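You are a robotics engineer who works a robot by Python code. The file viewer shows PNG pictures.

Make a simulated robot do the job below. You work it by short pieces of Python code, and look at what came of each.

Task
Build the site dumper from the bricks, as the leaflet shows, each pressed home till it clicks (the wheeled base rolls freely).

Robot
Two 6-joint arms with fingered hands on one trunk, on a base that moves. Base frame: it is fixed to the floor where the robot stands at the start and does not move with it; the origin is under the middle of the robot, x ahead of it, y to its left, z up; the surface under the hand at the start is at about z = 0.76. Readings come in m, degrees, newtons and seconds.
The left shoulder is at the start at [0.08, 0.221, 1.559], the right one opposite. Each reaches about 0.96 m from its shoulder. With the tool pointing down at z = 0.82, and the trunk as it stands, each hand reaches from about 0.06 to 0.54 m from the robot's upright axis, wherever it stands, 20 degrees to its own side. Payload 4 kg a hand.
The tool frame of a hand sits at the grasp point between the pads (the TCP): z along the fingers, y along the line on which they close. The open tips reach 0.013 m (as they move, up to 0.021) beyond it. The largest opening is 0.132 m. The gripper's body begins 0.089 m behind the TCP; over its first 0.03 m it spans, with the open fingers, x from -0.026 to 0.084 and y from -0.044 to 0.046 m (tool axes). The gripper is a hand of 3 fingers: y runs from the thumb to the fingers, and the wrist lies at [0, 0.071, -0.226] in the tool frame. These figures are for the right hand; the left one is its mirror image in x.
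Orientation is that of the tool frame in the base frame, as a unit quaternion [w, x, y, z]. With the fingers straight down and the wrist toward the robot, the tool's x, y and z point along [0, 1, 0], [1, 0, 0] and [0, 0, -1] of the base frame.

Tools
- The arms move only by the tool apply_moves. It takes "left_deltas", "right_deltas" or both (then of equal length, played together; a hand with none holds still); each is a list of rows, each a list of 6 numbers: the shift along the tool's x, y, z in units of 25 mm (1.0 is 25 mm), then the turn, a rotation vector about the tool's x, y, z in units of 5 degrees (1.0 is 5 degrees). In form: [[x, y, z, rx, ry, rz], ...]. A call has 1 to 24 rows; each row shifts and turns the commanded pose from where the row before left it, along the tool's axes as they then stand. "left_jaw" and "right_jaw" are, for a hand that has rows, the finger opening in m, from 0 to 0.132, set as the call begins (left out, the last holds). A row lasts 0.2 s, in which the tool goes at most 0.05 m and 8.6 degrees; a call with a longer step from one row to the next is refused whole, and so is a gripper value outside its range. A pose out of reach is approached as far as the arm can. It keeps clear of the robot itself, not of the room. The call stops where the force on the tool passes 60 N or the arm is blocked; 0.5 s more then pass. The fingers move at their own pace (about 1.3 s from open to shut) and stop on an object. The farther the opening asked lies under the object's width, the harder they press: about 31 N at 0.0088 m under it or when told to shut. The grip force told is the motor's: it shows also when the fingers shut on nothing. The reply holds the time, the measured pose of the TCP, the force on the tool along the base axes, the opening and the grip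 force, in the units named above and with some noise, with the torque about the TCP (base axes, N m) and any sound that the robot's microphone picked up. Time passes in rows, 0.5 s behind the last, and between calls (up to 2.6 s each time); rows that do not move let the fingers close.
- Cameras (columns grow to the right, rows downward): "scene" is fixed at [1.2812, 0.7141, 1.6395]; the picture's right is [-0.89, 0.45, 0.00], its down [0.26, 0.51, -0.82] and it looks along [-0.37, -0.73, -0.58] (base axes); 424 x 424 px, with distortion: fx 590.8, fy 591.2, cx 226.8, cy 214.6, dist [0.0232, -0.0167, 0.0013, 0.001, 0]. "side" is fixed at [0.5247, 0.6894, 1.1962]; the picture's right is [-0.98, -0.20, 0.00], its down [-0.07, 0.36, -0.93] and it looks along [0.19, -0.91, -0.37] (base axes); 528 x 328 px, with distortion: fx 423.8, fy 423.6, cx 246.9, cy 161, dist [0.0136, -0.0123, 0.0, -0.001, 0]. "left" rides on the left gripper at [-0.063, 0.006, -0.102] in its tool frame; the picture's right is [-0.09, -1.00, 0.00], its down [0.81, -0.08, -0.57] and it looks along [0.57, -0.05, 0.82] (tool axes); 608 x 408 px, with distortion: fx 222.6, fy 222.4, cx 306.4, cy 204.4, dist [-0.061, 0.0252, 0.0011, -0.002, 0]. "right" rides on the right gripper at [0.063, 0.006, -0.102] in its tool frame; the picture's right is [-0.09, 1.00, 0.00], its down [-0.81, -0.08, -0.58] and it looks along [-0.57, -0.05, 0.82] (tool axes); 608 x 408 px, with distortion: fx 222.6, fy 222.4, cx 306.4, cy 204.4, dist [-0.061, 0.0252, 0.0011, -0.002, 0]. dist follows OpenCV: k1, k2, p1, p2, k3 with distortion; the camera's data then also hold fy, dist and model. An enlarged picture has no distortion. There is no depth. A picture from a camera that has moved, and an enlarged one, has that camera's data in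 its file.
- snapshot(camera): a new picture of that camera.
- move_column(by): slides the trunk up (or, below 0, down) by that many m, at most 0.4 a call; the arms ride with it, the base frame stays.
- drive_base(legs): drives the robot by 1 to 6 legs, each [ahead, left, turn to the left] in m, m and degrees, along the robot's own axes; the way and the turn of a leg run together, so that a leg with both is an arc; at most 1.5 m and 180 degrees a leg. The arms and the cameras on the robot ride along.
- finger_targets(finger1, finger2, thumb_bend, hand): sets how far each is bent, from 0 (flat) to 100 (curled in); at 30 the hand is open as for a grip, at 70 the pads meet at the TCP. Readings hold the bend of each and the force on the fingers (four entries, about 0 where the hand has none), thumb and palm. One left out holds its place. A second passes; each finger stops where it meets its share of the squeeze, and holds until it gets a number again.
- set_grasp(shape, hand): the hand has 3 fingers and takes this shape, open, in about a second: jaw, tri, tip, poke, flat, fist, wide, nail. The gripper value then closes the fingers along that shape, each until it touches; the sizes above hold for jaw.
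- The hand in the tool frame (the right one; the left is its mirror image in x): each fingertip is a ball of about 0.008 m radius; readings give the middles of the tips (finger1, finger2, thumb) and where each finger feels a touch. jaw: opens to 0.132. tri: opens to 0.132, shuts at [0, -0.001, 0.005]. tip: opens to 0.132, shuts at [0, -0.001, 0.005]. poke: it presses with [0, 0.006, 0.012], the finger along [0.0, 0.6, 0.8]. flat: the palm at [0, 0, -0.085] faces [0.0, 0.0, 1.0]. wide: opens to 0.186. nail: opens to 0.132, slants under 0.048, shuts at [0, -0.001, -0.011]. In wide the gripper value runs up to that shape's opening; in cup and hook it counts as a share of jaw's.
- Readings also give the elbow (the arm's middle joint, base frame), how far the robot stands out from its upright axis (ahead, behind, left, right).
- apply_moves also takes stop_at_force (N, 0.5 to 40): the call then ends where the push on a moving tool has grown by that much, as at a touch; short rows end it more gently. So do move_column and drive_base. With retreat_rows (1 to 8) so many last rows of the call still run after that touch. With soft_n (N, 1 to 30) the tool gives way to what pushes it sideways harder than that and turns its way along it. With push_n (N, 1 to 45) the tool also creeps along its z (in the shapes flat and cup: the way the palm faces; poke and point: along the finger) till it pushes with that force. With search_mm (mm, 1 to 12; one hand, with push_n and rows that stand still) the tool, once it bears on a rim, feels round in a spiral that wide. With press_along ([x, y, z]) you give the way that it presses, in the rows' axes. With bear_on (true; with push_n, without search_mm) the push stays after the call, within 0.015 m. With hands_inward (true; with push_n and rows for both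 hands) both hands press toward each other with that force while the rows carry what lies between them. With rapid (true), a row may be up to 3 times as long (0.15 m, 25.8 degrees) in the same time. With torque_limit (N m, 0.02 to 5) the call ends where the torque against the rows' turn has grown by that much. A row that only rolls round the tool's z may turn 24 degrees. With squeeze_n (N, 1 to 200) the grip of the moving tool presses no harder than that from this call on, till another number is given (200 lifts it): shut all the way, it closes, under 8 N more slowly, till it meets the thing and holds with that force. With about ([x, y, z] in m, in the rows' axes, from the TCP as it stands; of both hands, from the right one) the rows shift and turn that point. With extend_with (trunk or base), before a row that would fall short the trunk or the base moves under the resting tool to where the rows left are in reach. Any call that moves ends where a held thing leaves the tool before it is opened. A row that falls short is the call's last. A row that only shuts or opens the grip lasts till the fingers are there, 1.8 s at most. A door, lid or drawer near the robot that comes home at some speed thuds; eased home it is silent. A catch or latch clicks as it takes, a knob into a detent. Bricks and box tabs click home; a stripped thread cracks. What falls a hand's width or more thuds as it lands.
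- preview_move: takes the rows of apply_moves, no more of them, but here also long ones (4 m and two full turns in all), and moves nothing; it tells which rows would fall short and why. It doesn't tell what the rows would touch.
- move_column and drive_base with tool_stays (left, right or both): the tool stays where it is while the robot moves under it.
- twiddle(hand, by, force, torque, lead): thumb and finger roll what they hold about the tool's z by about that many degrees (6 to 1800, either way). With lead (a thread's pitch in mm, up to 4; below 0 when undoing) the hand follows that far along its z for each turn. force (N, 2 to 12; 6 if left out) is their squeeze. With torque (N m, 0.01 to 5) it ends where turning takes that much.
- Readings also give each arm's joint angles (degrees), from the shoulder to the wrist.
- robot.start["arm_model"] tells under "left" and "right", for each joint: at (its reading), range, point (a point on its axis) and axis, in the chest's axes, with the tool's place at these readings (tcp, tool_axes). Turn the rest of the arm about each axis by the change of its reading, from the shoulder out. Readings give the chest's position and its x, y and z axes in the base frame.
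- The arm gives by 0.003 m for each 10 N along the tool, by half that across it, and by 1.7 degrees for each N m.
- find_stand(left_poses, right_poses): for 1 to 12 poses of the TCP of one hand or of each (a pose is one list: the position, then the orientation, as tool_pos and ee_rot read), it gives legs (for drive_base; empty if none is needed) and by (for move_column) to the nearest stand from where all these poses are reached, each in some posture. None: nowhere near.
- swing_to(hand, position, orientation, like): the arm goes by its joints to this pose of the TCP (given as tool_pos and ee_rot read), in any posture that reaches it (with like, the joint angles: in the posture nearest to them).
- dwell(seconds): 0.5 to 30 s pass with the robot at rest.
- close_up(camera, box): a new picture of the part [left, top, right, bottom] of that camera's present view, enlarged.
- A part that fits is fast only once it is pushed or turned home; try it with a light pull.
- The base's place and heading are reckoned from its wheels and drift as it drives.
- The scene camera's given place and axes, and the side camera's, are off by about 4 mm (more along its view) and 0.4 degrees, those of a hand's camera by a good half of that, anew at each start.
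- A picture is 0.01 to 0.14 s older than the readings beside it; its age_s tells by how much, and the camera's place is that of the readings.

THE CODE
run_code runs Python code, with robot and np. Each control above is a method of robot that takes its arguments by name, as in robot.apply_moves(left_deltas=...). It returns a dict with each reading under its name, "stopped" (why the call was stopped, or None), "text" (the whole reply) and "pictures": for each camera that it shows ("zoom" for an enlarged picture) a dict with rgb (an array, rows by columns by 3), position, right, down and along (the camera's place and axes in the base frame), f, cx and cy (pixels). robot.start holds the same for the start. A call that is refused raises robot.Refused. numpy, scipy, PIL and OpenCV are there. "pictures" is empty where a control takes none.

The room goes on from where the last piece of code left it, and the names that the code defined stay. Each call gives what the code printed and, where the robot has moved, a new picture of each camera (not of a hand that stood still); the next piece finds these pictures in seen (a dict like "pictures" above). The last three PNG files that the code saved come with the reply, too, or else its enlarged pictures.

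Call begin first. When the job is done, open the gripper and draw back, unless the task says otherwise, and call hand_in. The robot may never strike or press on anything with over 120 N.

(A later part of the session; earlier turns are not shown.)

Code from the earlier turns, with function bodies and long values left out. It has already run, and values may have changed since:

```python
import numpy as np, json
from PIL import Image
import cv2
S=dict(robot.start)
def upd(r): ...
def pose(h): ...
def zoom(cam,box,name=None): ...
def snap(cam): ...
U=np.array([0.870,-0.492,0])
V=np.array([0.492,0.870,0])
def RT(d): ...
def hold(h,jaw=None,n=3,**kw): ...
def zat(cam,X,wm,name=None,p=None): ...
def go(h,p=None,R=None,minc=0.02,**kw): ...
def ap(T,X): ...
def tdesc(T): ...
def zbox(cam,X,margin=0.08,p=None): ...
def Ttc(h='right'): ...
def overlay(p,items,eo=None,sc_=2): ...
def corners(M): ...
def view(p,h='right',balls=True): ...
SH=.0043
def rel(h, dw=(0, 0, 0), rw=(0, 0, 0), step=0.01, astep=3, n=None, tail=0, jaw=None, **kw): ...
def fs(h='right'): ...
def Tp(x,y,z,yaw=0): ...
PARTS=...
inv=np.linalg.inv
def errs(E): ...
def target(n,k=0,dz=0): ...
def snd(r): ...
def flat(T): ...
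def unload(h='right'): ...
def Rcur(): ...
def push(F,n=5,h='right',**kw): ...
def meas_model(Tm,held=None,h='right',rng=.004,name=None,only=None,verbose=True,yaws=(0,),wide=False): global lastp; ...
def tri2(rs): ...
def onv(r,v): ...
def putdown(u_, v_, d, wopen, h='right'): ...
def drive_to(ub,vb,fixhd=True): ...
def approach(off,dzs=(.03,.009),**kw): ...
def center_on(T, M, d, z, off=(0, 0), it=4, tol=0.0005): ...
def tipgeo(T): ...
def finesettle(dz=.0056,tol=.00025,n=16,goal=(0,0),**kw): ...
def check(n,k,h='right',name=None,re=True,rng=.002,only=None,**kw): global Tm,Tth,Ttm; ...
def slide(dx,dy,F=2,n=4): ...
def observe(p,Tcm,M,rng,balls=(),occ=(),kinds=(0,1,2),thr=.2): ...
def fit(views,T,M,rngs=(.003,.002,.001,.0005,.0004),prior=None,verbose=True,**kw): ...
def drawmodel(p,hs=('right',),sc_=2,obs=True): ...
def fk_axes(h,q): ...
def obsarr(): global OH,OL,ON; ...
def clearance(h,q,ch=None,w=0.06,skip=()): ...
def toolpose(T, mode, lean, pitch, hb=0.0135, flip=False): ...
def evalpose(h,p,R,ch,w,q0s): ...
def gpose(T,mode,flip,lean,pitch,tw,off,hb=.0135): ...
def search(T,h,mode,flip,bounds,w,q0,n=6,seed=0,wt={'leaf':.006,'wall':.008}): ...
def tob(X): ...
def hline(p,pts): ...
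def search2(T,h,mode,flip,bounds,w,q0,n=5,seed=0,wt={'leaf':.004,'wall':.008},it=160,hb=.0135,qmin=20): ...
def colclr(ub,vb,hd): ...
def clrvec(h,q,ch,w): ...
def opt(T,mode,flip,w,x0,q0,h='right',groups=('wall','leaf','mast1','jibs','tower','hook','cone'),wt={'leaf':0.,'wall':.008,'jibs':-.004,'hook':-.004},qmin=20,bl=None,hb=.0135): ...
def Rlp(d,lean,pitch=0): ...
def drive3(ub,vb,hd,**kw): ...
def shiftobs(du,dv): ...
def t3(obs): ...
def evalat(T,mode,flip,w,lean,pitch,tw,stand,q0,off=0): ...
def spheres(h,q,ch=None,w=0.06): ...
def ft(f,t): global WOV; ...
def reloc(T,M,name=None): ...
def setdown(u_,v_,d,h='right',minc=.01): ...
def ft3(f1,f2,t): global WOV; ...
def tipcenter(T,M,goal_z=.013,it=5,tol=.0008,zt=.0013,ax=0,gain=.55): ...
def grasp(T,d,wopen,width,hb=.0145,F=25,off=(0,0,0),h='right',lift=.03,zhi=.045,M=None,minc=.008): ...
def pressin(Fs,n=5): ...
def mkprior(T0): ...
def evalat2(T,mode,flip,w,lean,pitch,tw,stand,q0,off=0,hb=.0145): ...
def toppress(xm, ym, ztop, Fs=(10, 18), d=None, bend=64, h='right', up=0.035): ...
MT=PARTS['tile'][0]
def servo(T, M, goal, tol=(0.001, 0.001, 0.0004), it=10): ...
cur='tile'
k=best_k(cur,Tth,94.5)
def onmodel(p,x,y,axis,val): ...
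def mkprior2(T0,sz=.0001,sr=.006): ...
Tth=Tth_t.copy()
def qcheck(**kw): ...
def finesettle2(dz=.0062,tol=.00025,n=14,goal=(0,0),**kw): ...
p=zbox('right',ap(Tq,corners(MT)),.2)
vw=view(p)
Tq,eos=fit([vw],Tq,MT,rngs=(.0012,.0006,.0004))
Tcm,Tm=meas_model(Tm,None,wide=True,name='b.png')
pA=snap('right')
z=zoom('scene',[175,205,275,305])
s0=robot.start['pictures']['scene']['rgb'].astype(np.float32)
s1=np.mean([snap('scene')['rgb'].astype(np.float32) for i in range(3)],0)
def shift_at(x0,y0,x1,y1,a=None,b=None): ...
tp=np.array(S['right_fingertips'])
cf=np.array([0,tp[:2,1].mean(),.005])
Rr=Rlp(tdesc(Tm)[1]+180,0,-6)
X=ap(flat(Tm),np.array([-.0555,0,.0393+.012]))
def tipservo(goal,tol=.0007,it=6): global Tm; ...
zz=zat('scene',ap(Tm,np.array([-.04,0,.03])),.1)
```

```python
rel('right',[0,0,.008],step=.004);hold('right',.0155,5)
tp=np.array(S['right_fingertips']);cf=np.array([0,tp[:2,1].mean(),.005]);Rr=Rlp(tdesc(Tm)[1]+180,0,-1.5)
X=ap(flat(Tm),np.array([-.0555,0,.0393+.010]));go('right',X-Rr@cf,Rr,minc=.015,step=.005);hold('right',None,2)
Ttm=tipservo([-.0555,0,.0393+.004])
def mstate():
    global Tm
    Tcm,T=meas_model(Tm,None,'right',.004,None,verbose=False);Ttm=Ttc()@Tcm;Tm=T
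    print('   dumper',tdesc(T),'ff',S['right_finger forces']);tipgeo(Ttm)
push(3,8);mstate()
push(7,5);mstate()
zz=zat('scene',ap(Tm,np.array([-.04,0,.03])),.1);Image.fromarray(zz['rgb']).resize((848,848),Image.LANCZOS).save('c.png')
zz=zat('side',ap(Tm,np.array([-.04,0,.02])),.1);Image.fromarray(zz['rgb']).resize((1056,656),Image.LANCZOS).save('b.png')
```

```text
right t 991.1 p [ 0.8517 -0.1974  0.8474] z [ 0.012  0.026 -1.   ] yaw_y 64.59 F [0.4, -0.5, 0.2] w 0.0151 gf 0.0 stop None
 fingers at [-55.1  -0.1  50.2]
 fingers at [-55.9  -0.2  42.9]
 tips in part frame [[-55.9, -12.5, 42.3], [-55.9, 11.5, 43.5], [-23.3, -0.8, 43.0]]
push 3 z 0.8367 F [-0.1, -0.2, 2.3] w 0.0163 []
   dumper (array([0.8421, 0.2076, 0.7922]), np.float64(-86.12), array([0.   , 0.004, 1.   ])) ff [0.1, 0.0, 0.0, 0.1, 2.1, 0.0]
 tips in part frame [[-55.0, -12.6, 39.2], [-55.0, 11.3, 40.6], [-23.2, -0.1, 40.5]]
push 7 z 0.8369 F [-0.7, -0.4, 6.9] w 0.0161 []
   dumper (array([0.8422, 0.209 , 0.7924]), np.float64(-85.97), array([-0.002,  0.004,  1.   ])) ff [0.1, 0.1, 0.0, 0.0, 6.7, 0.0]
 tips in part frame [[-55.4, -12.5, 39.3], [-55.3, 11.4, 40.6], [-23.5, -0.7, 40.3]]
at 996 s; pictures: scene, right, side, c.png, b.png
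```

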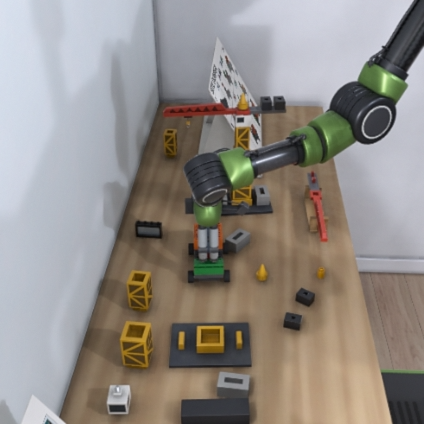

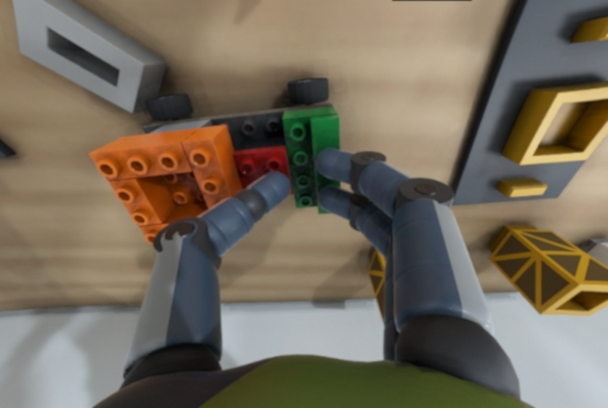

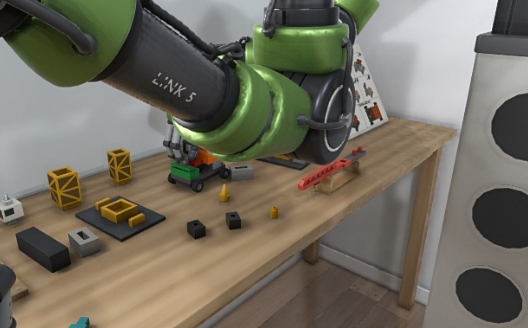

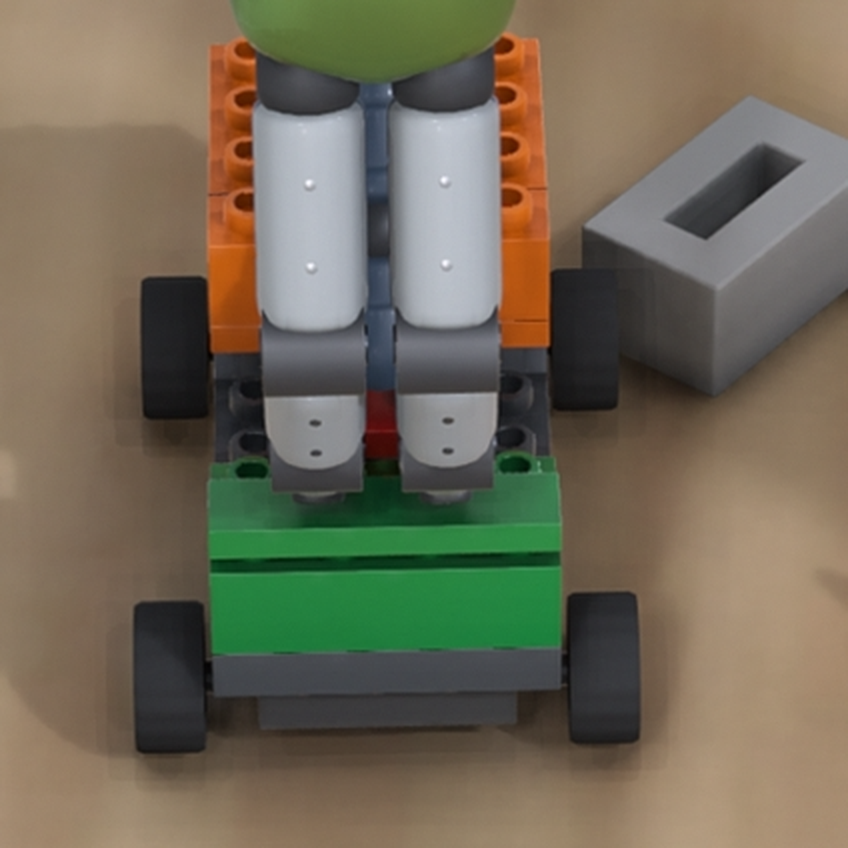

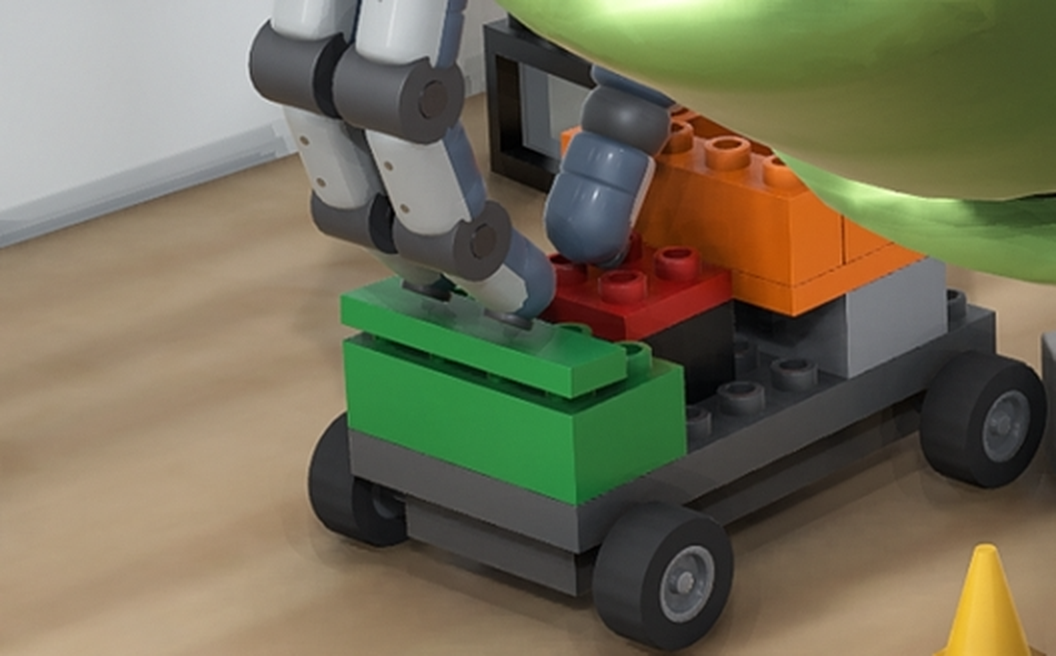

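```python
import inspect
fs();mstate()
z=zat('scene',ap(Tm,np.array([-.03,0,.03])),.12);Image.fromarray(z['rgb']).resize((848,848),Image.LANCZOS).save('a.png')
z=zat('side',ap(Tm,np.array([-.03,0,.03])),.14);Image.fromarray(z['rgb']).resize((1056,656),Image.LANCZOS).save('b.png')
```

```text
  F [-0.7, -0.4, 6.9] M [-0.08, 0.1, -0.07] w 0.0161 gf 0.0 ff [0.1, 0.1, 0.0, 0.0, 6.7, 0.0] tips [[0.0122, 0.0151, 0.0057], [-0.0117, 0.015, 0.0043], [0.0004, -0.0168, 0.0038]] uv [0.8382 0.2473 0.8369]
   dumper (array([0.8422, 0.209 , 0.7924]), np.float64(-85.97), array([-0.002,  0.004,  1.   ])) ff [0.1, 0.1, 0.0, 0.0, 6.7, 0.0]
 tips in part frame [[-55.4, -12.5, 39.3], [-55.3, 11.4, 40.6], [-23.4, -0.7, 40.3]]
at 996 s; pictures: a.png, b.png
```

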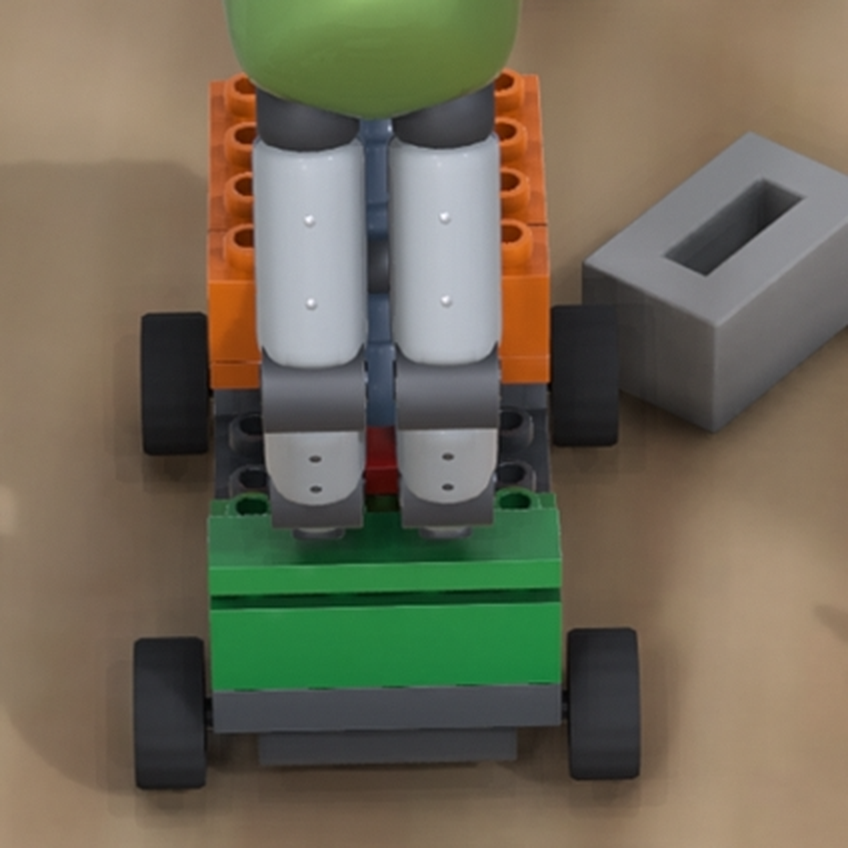

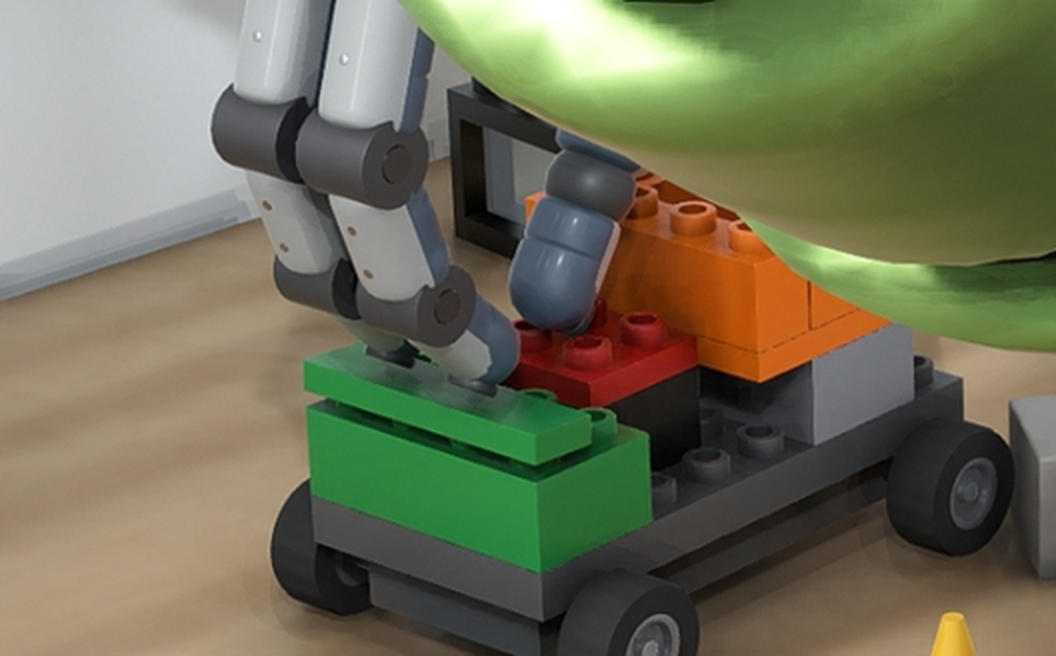

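```python
def rollpush(deg,F,n=6,piv=(-.0235,0,.029)):
    p,R=pose('right');X=ap(flat(Tm),np.array(piv));ab=R.T@(X-p)
    ax=R.T@(-U if len(U)==3 else -np.r_[U,0])
    # check the sign: positive deg must move the top of the hand toward +V
    Vv=V if len(V)==3 else np.r_[V,0]
    w=R@ax;assert np.cross(w,[0,0,1.])@Vv>0
    rows=[[0,0,0]+list(ax*deg/5/3)]*3+[[0]*6]*n
    d=R.T@np.array([0,0,-1.])
    r=upd(robot.apply_moves(right_deltas=[[float(x) for x in r_] for r_ in rows],about=[float(x) for x in ab],push_n=F,press_along=[float(x) for x in d]))
    print('roll',deg,'F',S['right_contact_force'],'ff',S['right_finger forces'],'w',S['right_grip_width'],snd(r),r['stopped']);return r
push(16);fs()
r=rollpush(1.5,18);mstate()
r=rollpush(1.5,22);mstate()
z=zat('side',ap(Tm,np.array([-.03,0,.03])),.14);Image.fromarray(z['rgb']).resize((1056,656),Image.LANCZOS).save('b.png')
```

```text
push 16 z 0.8364 F [-4.4, 1.5, 18.6] w 0.0151 []
  F [-4.4, 1.5, 18.6] M [-0.23, 0.2, -0.05] w 0.0151 gf 0.1 ff [0.0, 0.0, 0.1, 0.0, 18.1, 0.0] tips [[0.0122, 0.0151, 0.0057], [-0.0117, 0.015, 0.0043], [0.0003, -0.015, 0.0043]] uv [0.8383 0.2475 0.8364]
roll 1.5 F [-2.7, 0.4, 18.2] ff [0.0, 0.1, 0.0, 0.1, 18.4, 0.0] w 0.015 [] None
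   dumper (array([0.8421, 0.2083, 0.7917]), np.float64(-86.05), array([-0.003,  0.004,  1.   ])) ff [0.0, 0.1, 0.0, 0.1, 18.4, 0.0]
 tips in part frame [[-55.8, -12.4, 38.7], [-55.6, 11.5, 40.1], [-23.3, -0.3, 39.5]]
roll 1.5 F [-4.2, 2.1, 23.2] ff [0.1, 0.0, 0.0, 0.0, 23.9, 0.0] w 0.013 [] None
   dumper (array([0.8426, 0.2069, 0.7914]), np.float64(-86.14), array([-0.003,  0.004,  1.   ])) ff [0.1, 0.0, 0.0, 0.0, 23.9, 0.0]
 tips in part frame [[-57.6, -12.2, 37.6], [-58.1, 12.2, 39.1], [-24.1, 0.2, 39.7]]
at 1002 s; pictures: scene, right, side, b.png
```

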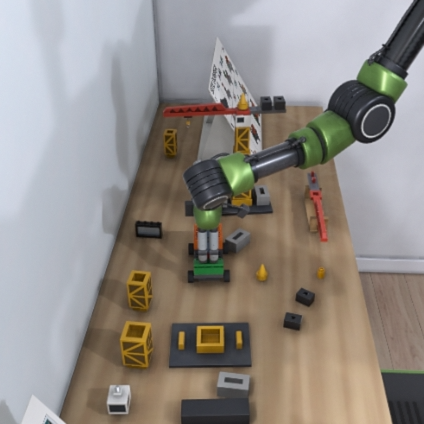

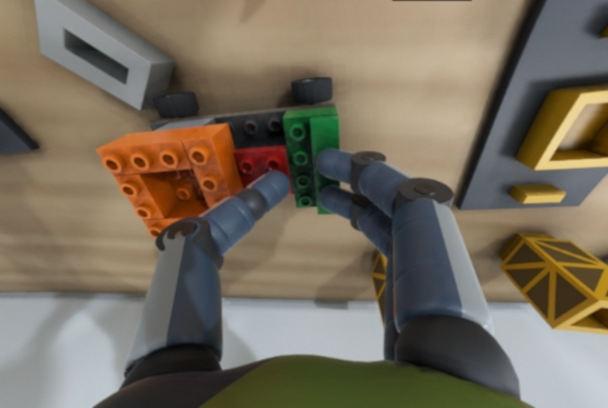

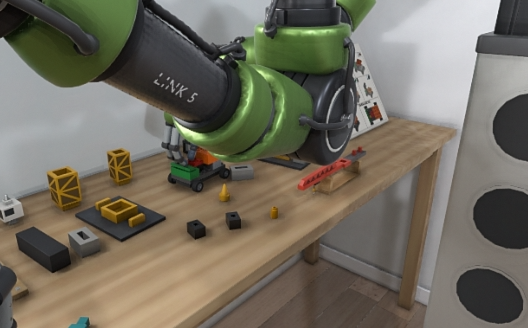

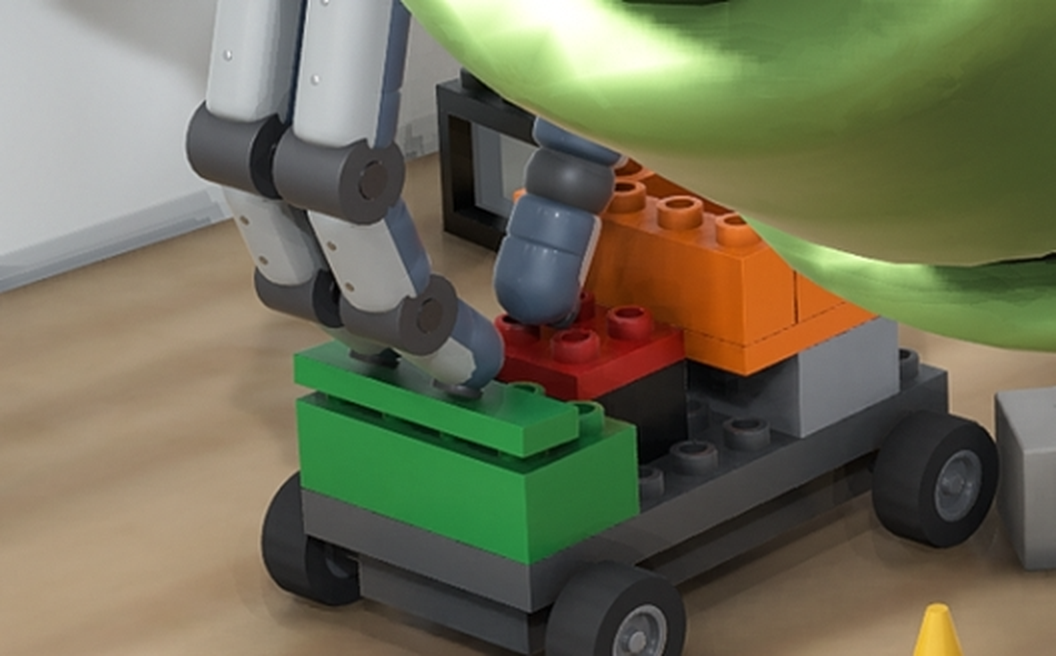

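```python
z=zat('side',ap(Tm,np.array([-.04,0,.03])),.07);Image.fromarray(z['rgb']).resize((1056,656),Image.LANCZOS).save('b.png')
z=zat('right',ap(Tm,np.array([-.04,0,.03])),.09);Image.fromarray(z['rgb']).resize((1064,714),Image.LANCZOS).save('a.png')
print({k_:v for k_,v in S.items() if k_.startswith('right') and 'joint' not in k_})
```

```text
{'right_tool_pos': [0.8523, -0.1972, 0.8363], 'right_ee_rot': [-0.005, 0.22, 0.975, -0.018], 'right_contact_force': [-4.2, 2.1, 23.2], 'right_moment': [-0.35, 0.28, -0.1], 'right_grip_width': 0.013, 'right_grasp_force': 0.1, 'right_shape': 'jaw', 'right_bend': [65.0, 65.0, 66.0], 'right_finger forces': [0.1, 0.0, 0.0, 0.0, 23.9, 0.0], 'right_fingertips': [[0.0119, 0.0163, 0.0061], [-0.0124, 0.0167, 0.0045], [-0.0004, -0.0173, 0.0052]], 'right_elbow': [0.5533, -0.1191, 1.1357], 'right_mean force': [-3.89, 1.74, 22.31], 'right_touch': [None, None, [0.0005, -0.0173, 0.0147]], 'right_still pressing with': 12, 'right hand out of reach, approached as far as the arm can': 'row 1'}
at 1002 s; pictures: b.png, a.png
```

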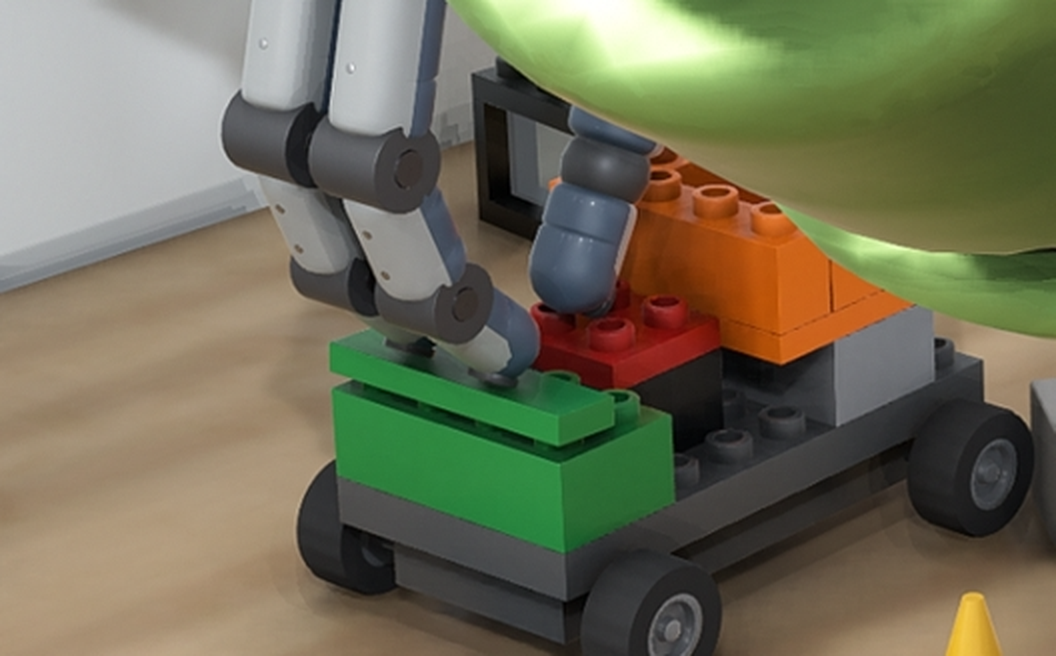

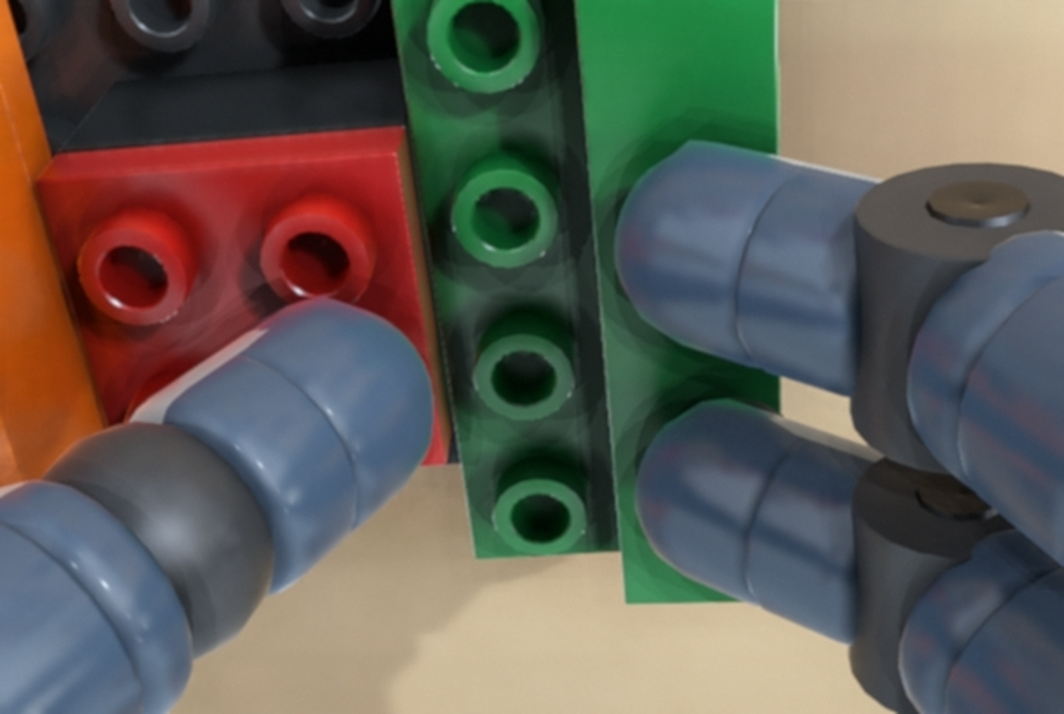

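```python
for i in range(2):
    r=rollpush(1.7,22);print(S['right_touch']);mstate()
    if any('click' in str(x) for x in snd(r)) or sum(S['right_finger forces'][:2])>5: break
z=zat('side',ap(Tm,np.array([-.04,0,.03])),.07);Image.fromarray(z['rgb']).resize((1056,656),Image.LANCZOS).save('b.png')
```

```text
roll 1.7 F [-2.2, 1.3, 21.1] ff [2.8, 2.3, 0.0, 0.1, 13.8, 0.0] w 0.0149 [] None
[[0.0128, 0.0136, 0.0139], [-0.01, 0.0135, 0.0154], [-0.0001, -0.016, 0.0133]]
   dumper (array([0.8413, 0.2122, 0.7911]), np.float64(-86.21), array([0.005, 0.001, 1.   ])) ff [2.8, 2.3, 0.0, 0.1, 13.8, 0.0]
 tips in part frame [[-53.1, -11.4, 36.1], [-52.1, 12.4, 36.2], [-22.7, 0.6, 41.2]]
at 1005 s; pictures: scene, side, b.png
```

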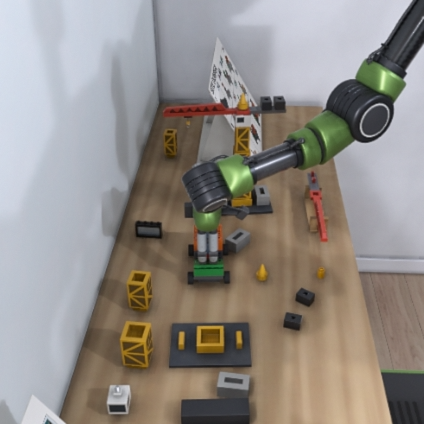

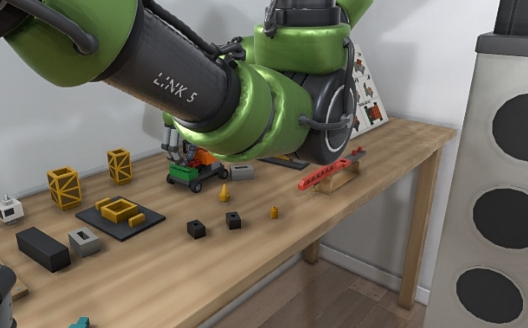

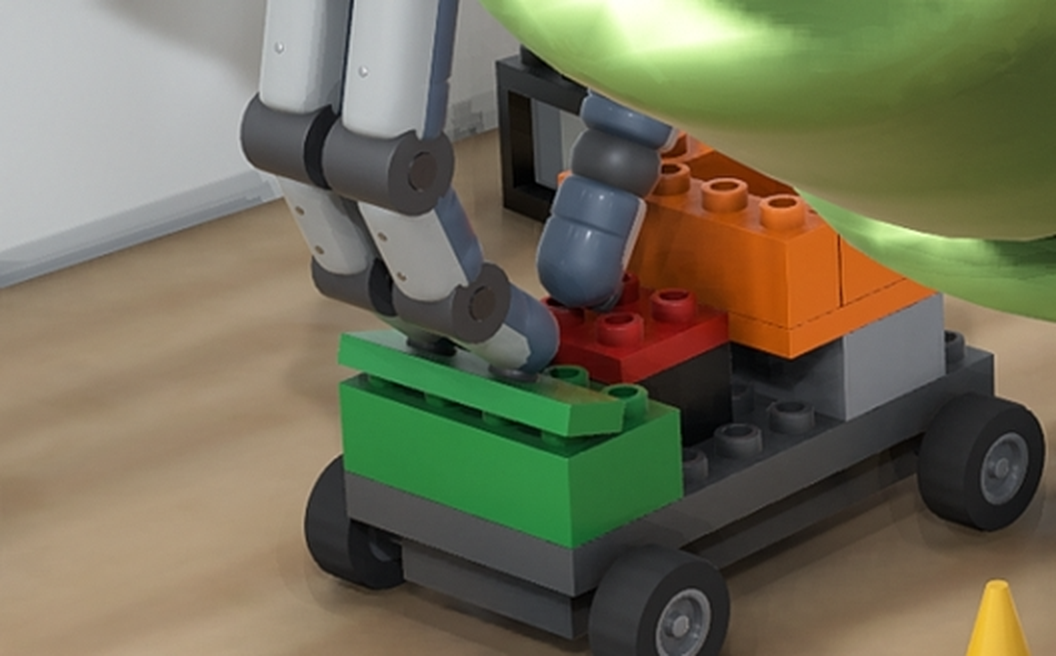

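```python
unload();fs()
r=rel('right',[0,0,.003],step=.001,tail=2);fs();mstate()
z=zat('side',ap(Tm,np.array([-.04,0,.03])),.07);Image.fromarray(z['rgb']).resize((1056,656),Image.LANCZOS).save('b.png')
z=zat('right',ap(Tm,np.array([-.04,0,.03])),.09);Image.fromarray(z['rgb']).resize((1064,714),Image.LANCZOS).save('a.png')
```

```text
F [1.5, -0.7, 0.7] M [-0.04, 0.0, -0.02] w 0.016 gf 0.0 ff [0.0, 0.0, 0.1, 0.1, 0.8, 0.1] tips [[0.0123, 0.0162, 0.0044], [-0.0115, 0.0154, 0.0049], [-0.0003, -0.0165, 0.0043]] uv [0.8391 0.2461 0.8357]
  F [-0.1, 0.1, 0.1] M [0.01, 0.01, 0.01] w 0.0143 gf 0.0 ff [0.1, 0.0, 0.0, 0.0, 0.1, 0.1] tips [[0.0123, 0.0147, 0.0056], [-0.0115, 0.0154, 0.0049], [-0.0008, -0.0163, 0.0051]] uv [0.8388 0.2479 0.8375]
   dumper (array([0.8419, 0.207 , 0.7917]), np.float64(-85.93), array([-0.001,  0.004,  1.   ])) ff [0.1, 0.0, 0.0, 0.0, 0.1, 0.1]
 tips in part frame [[-55.4, -12.4, 39.5], [-56.2, 11.4, 39.9], [-24.5, 0.8, 41.5]]
at 1011 s; pictures: scene, right, side, b.png, a.png
```

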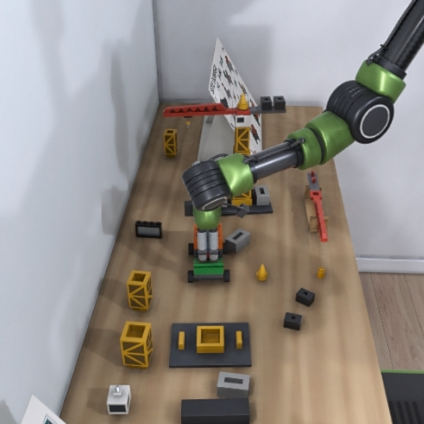

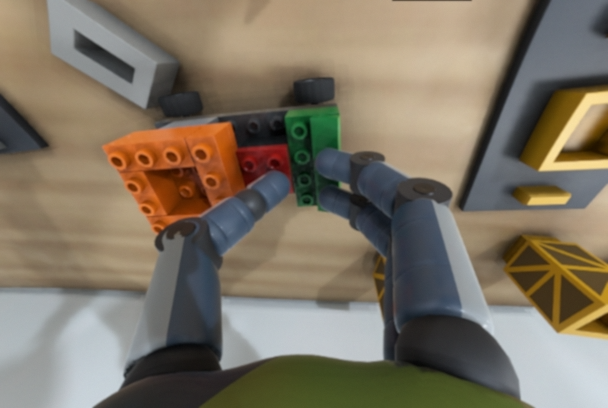

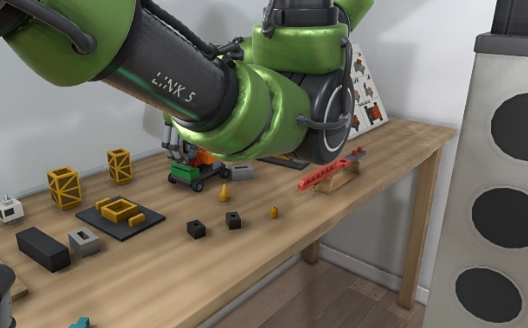

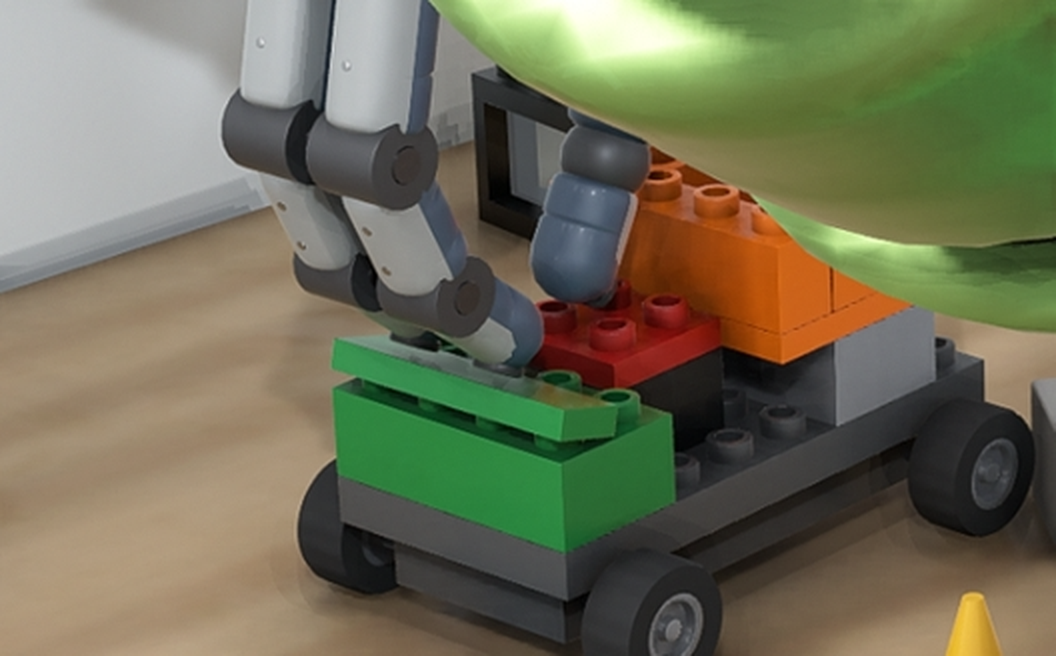

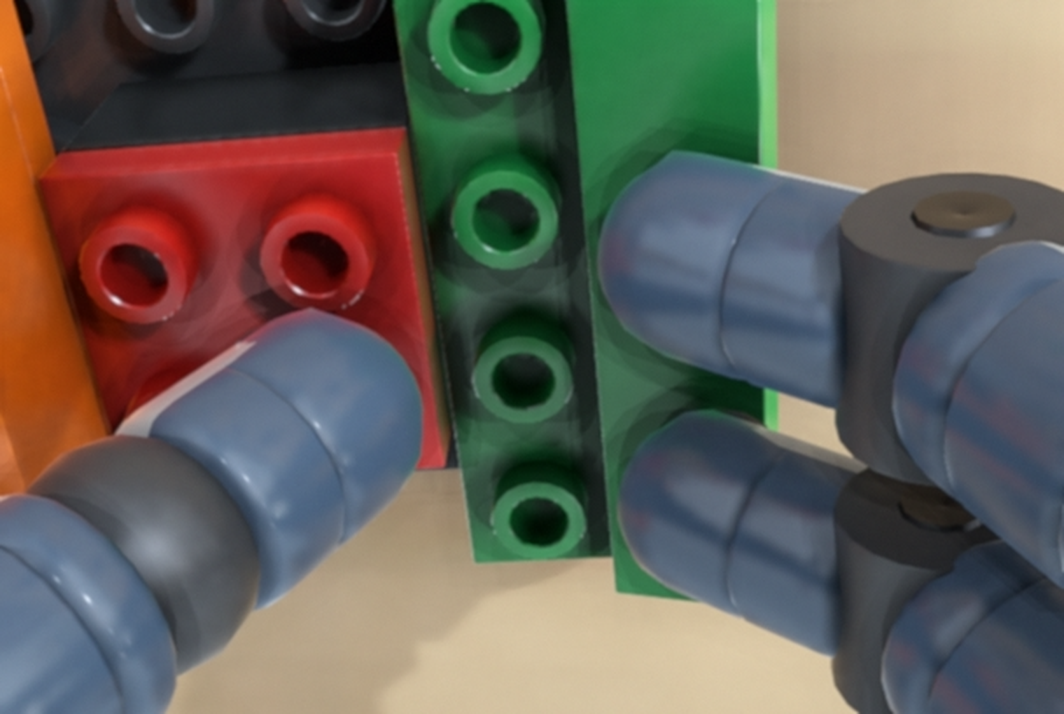

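```python
r=rel('right',[0,0,.003],step=.001,tail=1)
hold('right',.021,4);fs()
Ttm=tipservo((-.0595,0,.041),tol=.0006)
z=zat('right',ap(Tm,np.array([-.04,0,.03])),.09);Image.fromarray(z['rgb']).resize((1064,714),Image.LANCZOS).save('a.png')
push(4);fs();print(S['right_touch']);mstate()
z=zat('side',ap(Tm,np.array([-.04,0,.03])),.07);Image.fromarray(z['rgb']).resize((1056,656),Image.LANCZOS).save('b.png')
```

```text
F [-0.5, 0.0, 1.2] M [-0.03, -0.02, 0.0] w 0.0199 gf 0.1 ff [0.0, 0.0, 0.0, 0.1, 0.0, 0.1] tips [[0.0117, 0.0171, 0.0051], [-0.0118, 0.0176, 0.0044], [0.0, -0.0204, 0.0052]] uv [0.8393 0.2475 0.8402]
 fingers at [-59.1  -0.1  42.3]
 tips in part frame [[-58.8, -11.8, 42.1], [-59.4, 11.7, 42.5], [-21.4, -0.0, 43.9]]
push 4 z 0.8366 F [-1.1, 0.5, 7.5] w 0.02 []
  F [-1.1, 0.5, 7.5] M [0.05, 0.0, 0.01] w 0.02 gf 0.1 ff [2.5, 2.6, 0.0, 0.0, 1.1, 0.0] tips [[0.0117, 0.0171, 0.0051], [-0.0118, 0.0176, 0.0044], [-0.0004, -0.0197, 0.0035]] uv [0.8386 0.2485 0.8366]
[[0.0117, 0.0157, 0.0142], [-0.0107, 0.0169, 0.0133], [-0.0055, -0.0212, 0.0153]]
   dumper (array([0.8414, 0.2075, 0.792 ]), np.float64(-86.1), array([0.001, 0.004, 1.   ])) ff [2.5, 2.6, 0.0, 0.0, 1.1, 0.0]
 tips in part frame [[-58.7, -11.6, 37.6], [-59.3, 11.9, 38.1], [-22.1, 0.5, 41.0]]
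at 1015 s; pictures: scene, right, side, a.png, b.png
```

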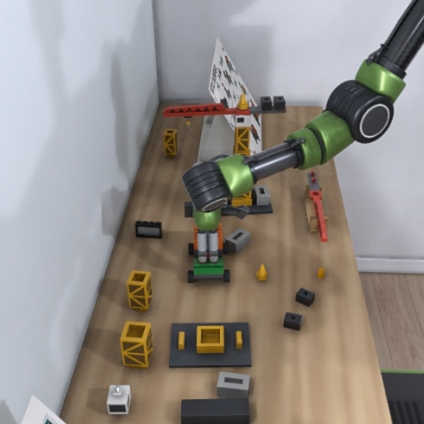

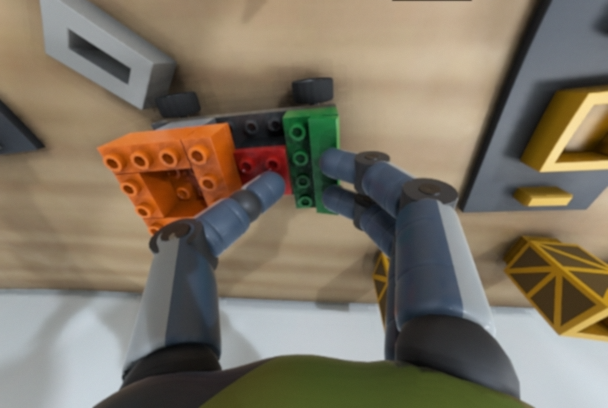

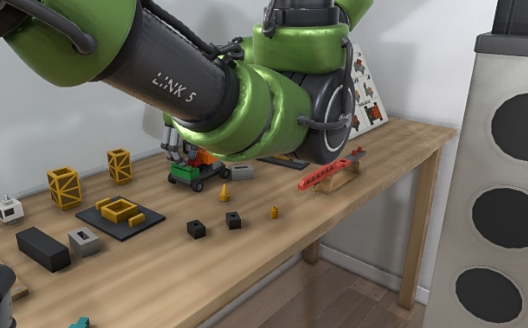

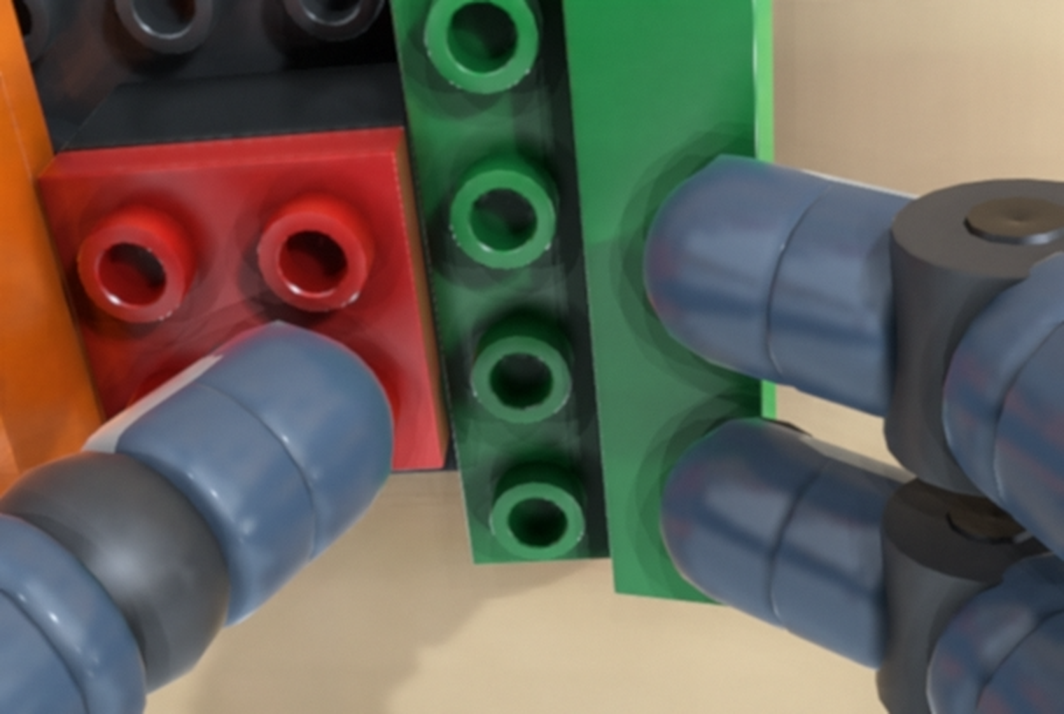

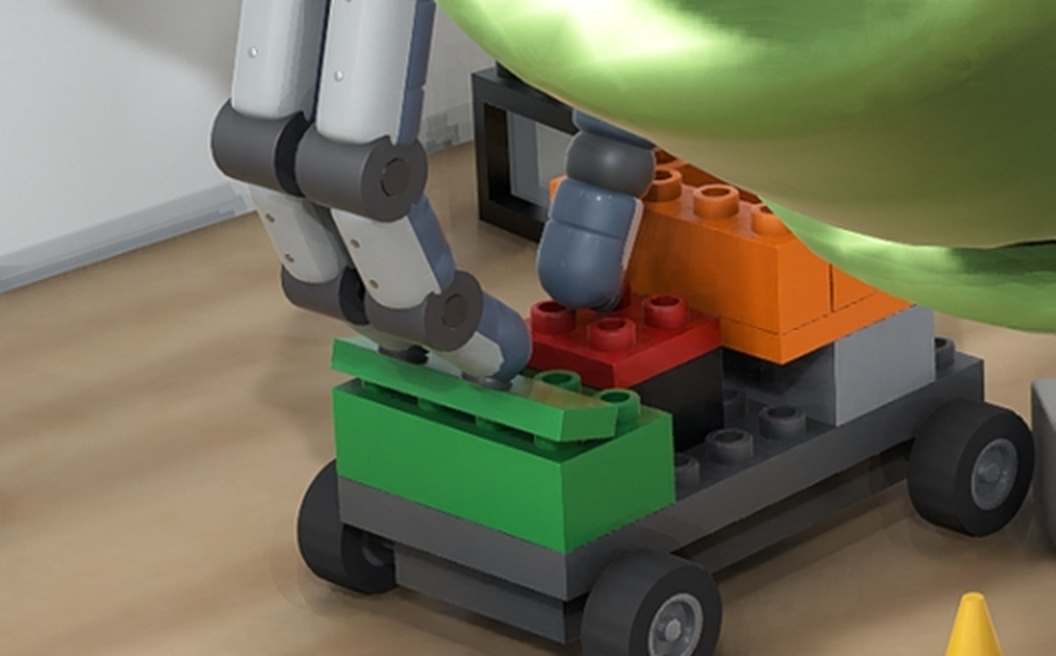

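```python
unload();r=rel('right',[0,0,.025],step=.004,tail=2);fs();mstate()
print(SH,{k_:(v if not hasattr(v,'shape') else v.shape) for k_,v in MT.items() if k_!='edges'})
print(PARTS['tile'][1].round(4))
z=zat('side',ap(Tm,np.array([-.04,0,.03])),.07);Image.fromarray(z['rgb']).resize((1056,656),Image.LANCZOS).save('b.png')
z=zat('right',ap(Tm,np.array([-.05,0,.03])),.10);Image.fromarray(z['rgb']).resize((1064,714),Image.LANCZOS).save('a.png')
z=zat('scene',ap(Tm,np.array([-.05,0,.03])),.10);Image.fromarray(z['rgb']).resize((848,848),Image.LANCZOS).save('c.png')
```

```text
F [-0.2, 0.0, 0.2] M [0.0, -0.02, -0.01] w 0.0195 gf 0.0 ff [0.0, 0.1, 0.1, 0.0, 0.0, 0.0] tips [[0.0117, 0.0173, 0.0048], [-0.0119, 0.0176, 0.0047], [-0.0009, -0.0194, 0.0048]] uv [0.8392 0.2493 0.8618]
   dumper (array([0.8419, 0.2097, 0.7918]), np.float64(-86.13), array([-0.   ,  0.004,  1.   ])) ff [0.0, 0.1, 0.1, 0.0, 0.0, 0.0]
 tips in part frame [[-56.2, -11.4, 64.2], [-56.6, 12.2, 64.0], [-19.6, 1.3, 66.0]]
0.0043 {'nx': 4, 'ny': 1, 'h': 0.0064, 'hx': 0.0318, 'hy': 0.0078000000000000005, 'studs': (0, 3), 'mask': <function cmask.<locals>.f at 0x7f6654984720>}
[[ 0.     -1.      0.     -0.056 ]
 [ 1.      0.      0.      0.    ]
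 [ 0.      0.      1.      0.0192]
 [ 0.      0.      0.      1.    ]]
at 1019 s; pictures: scene, right, side, b.png, a.png, c.png
```

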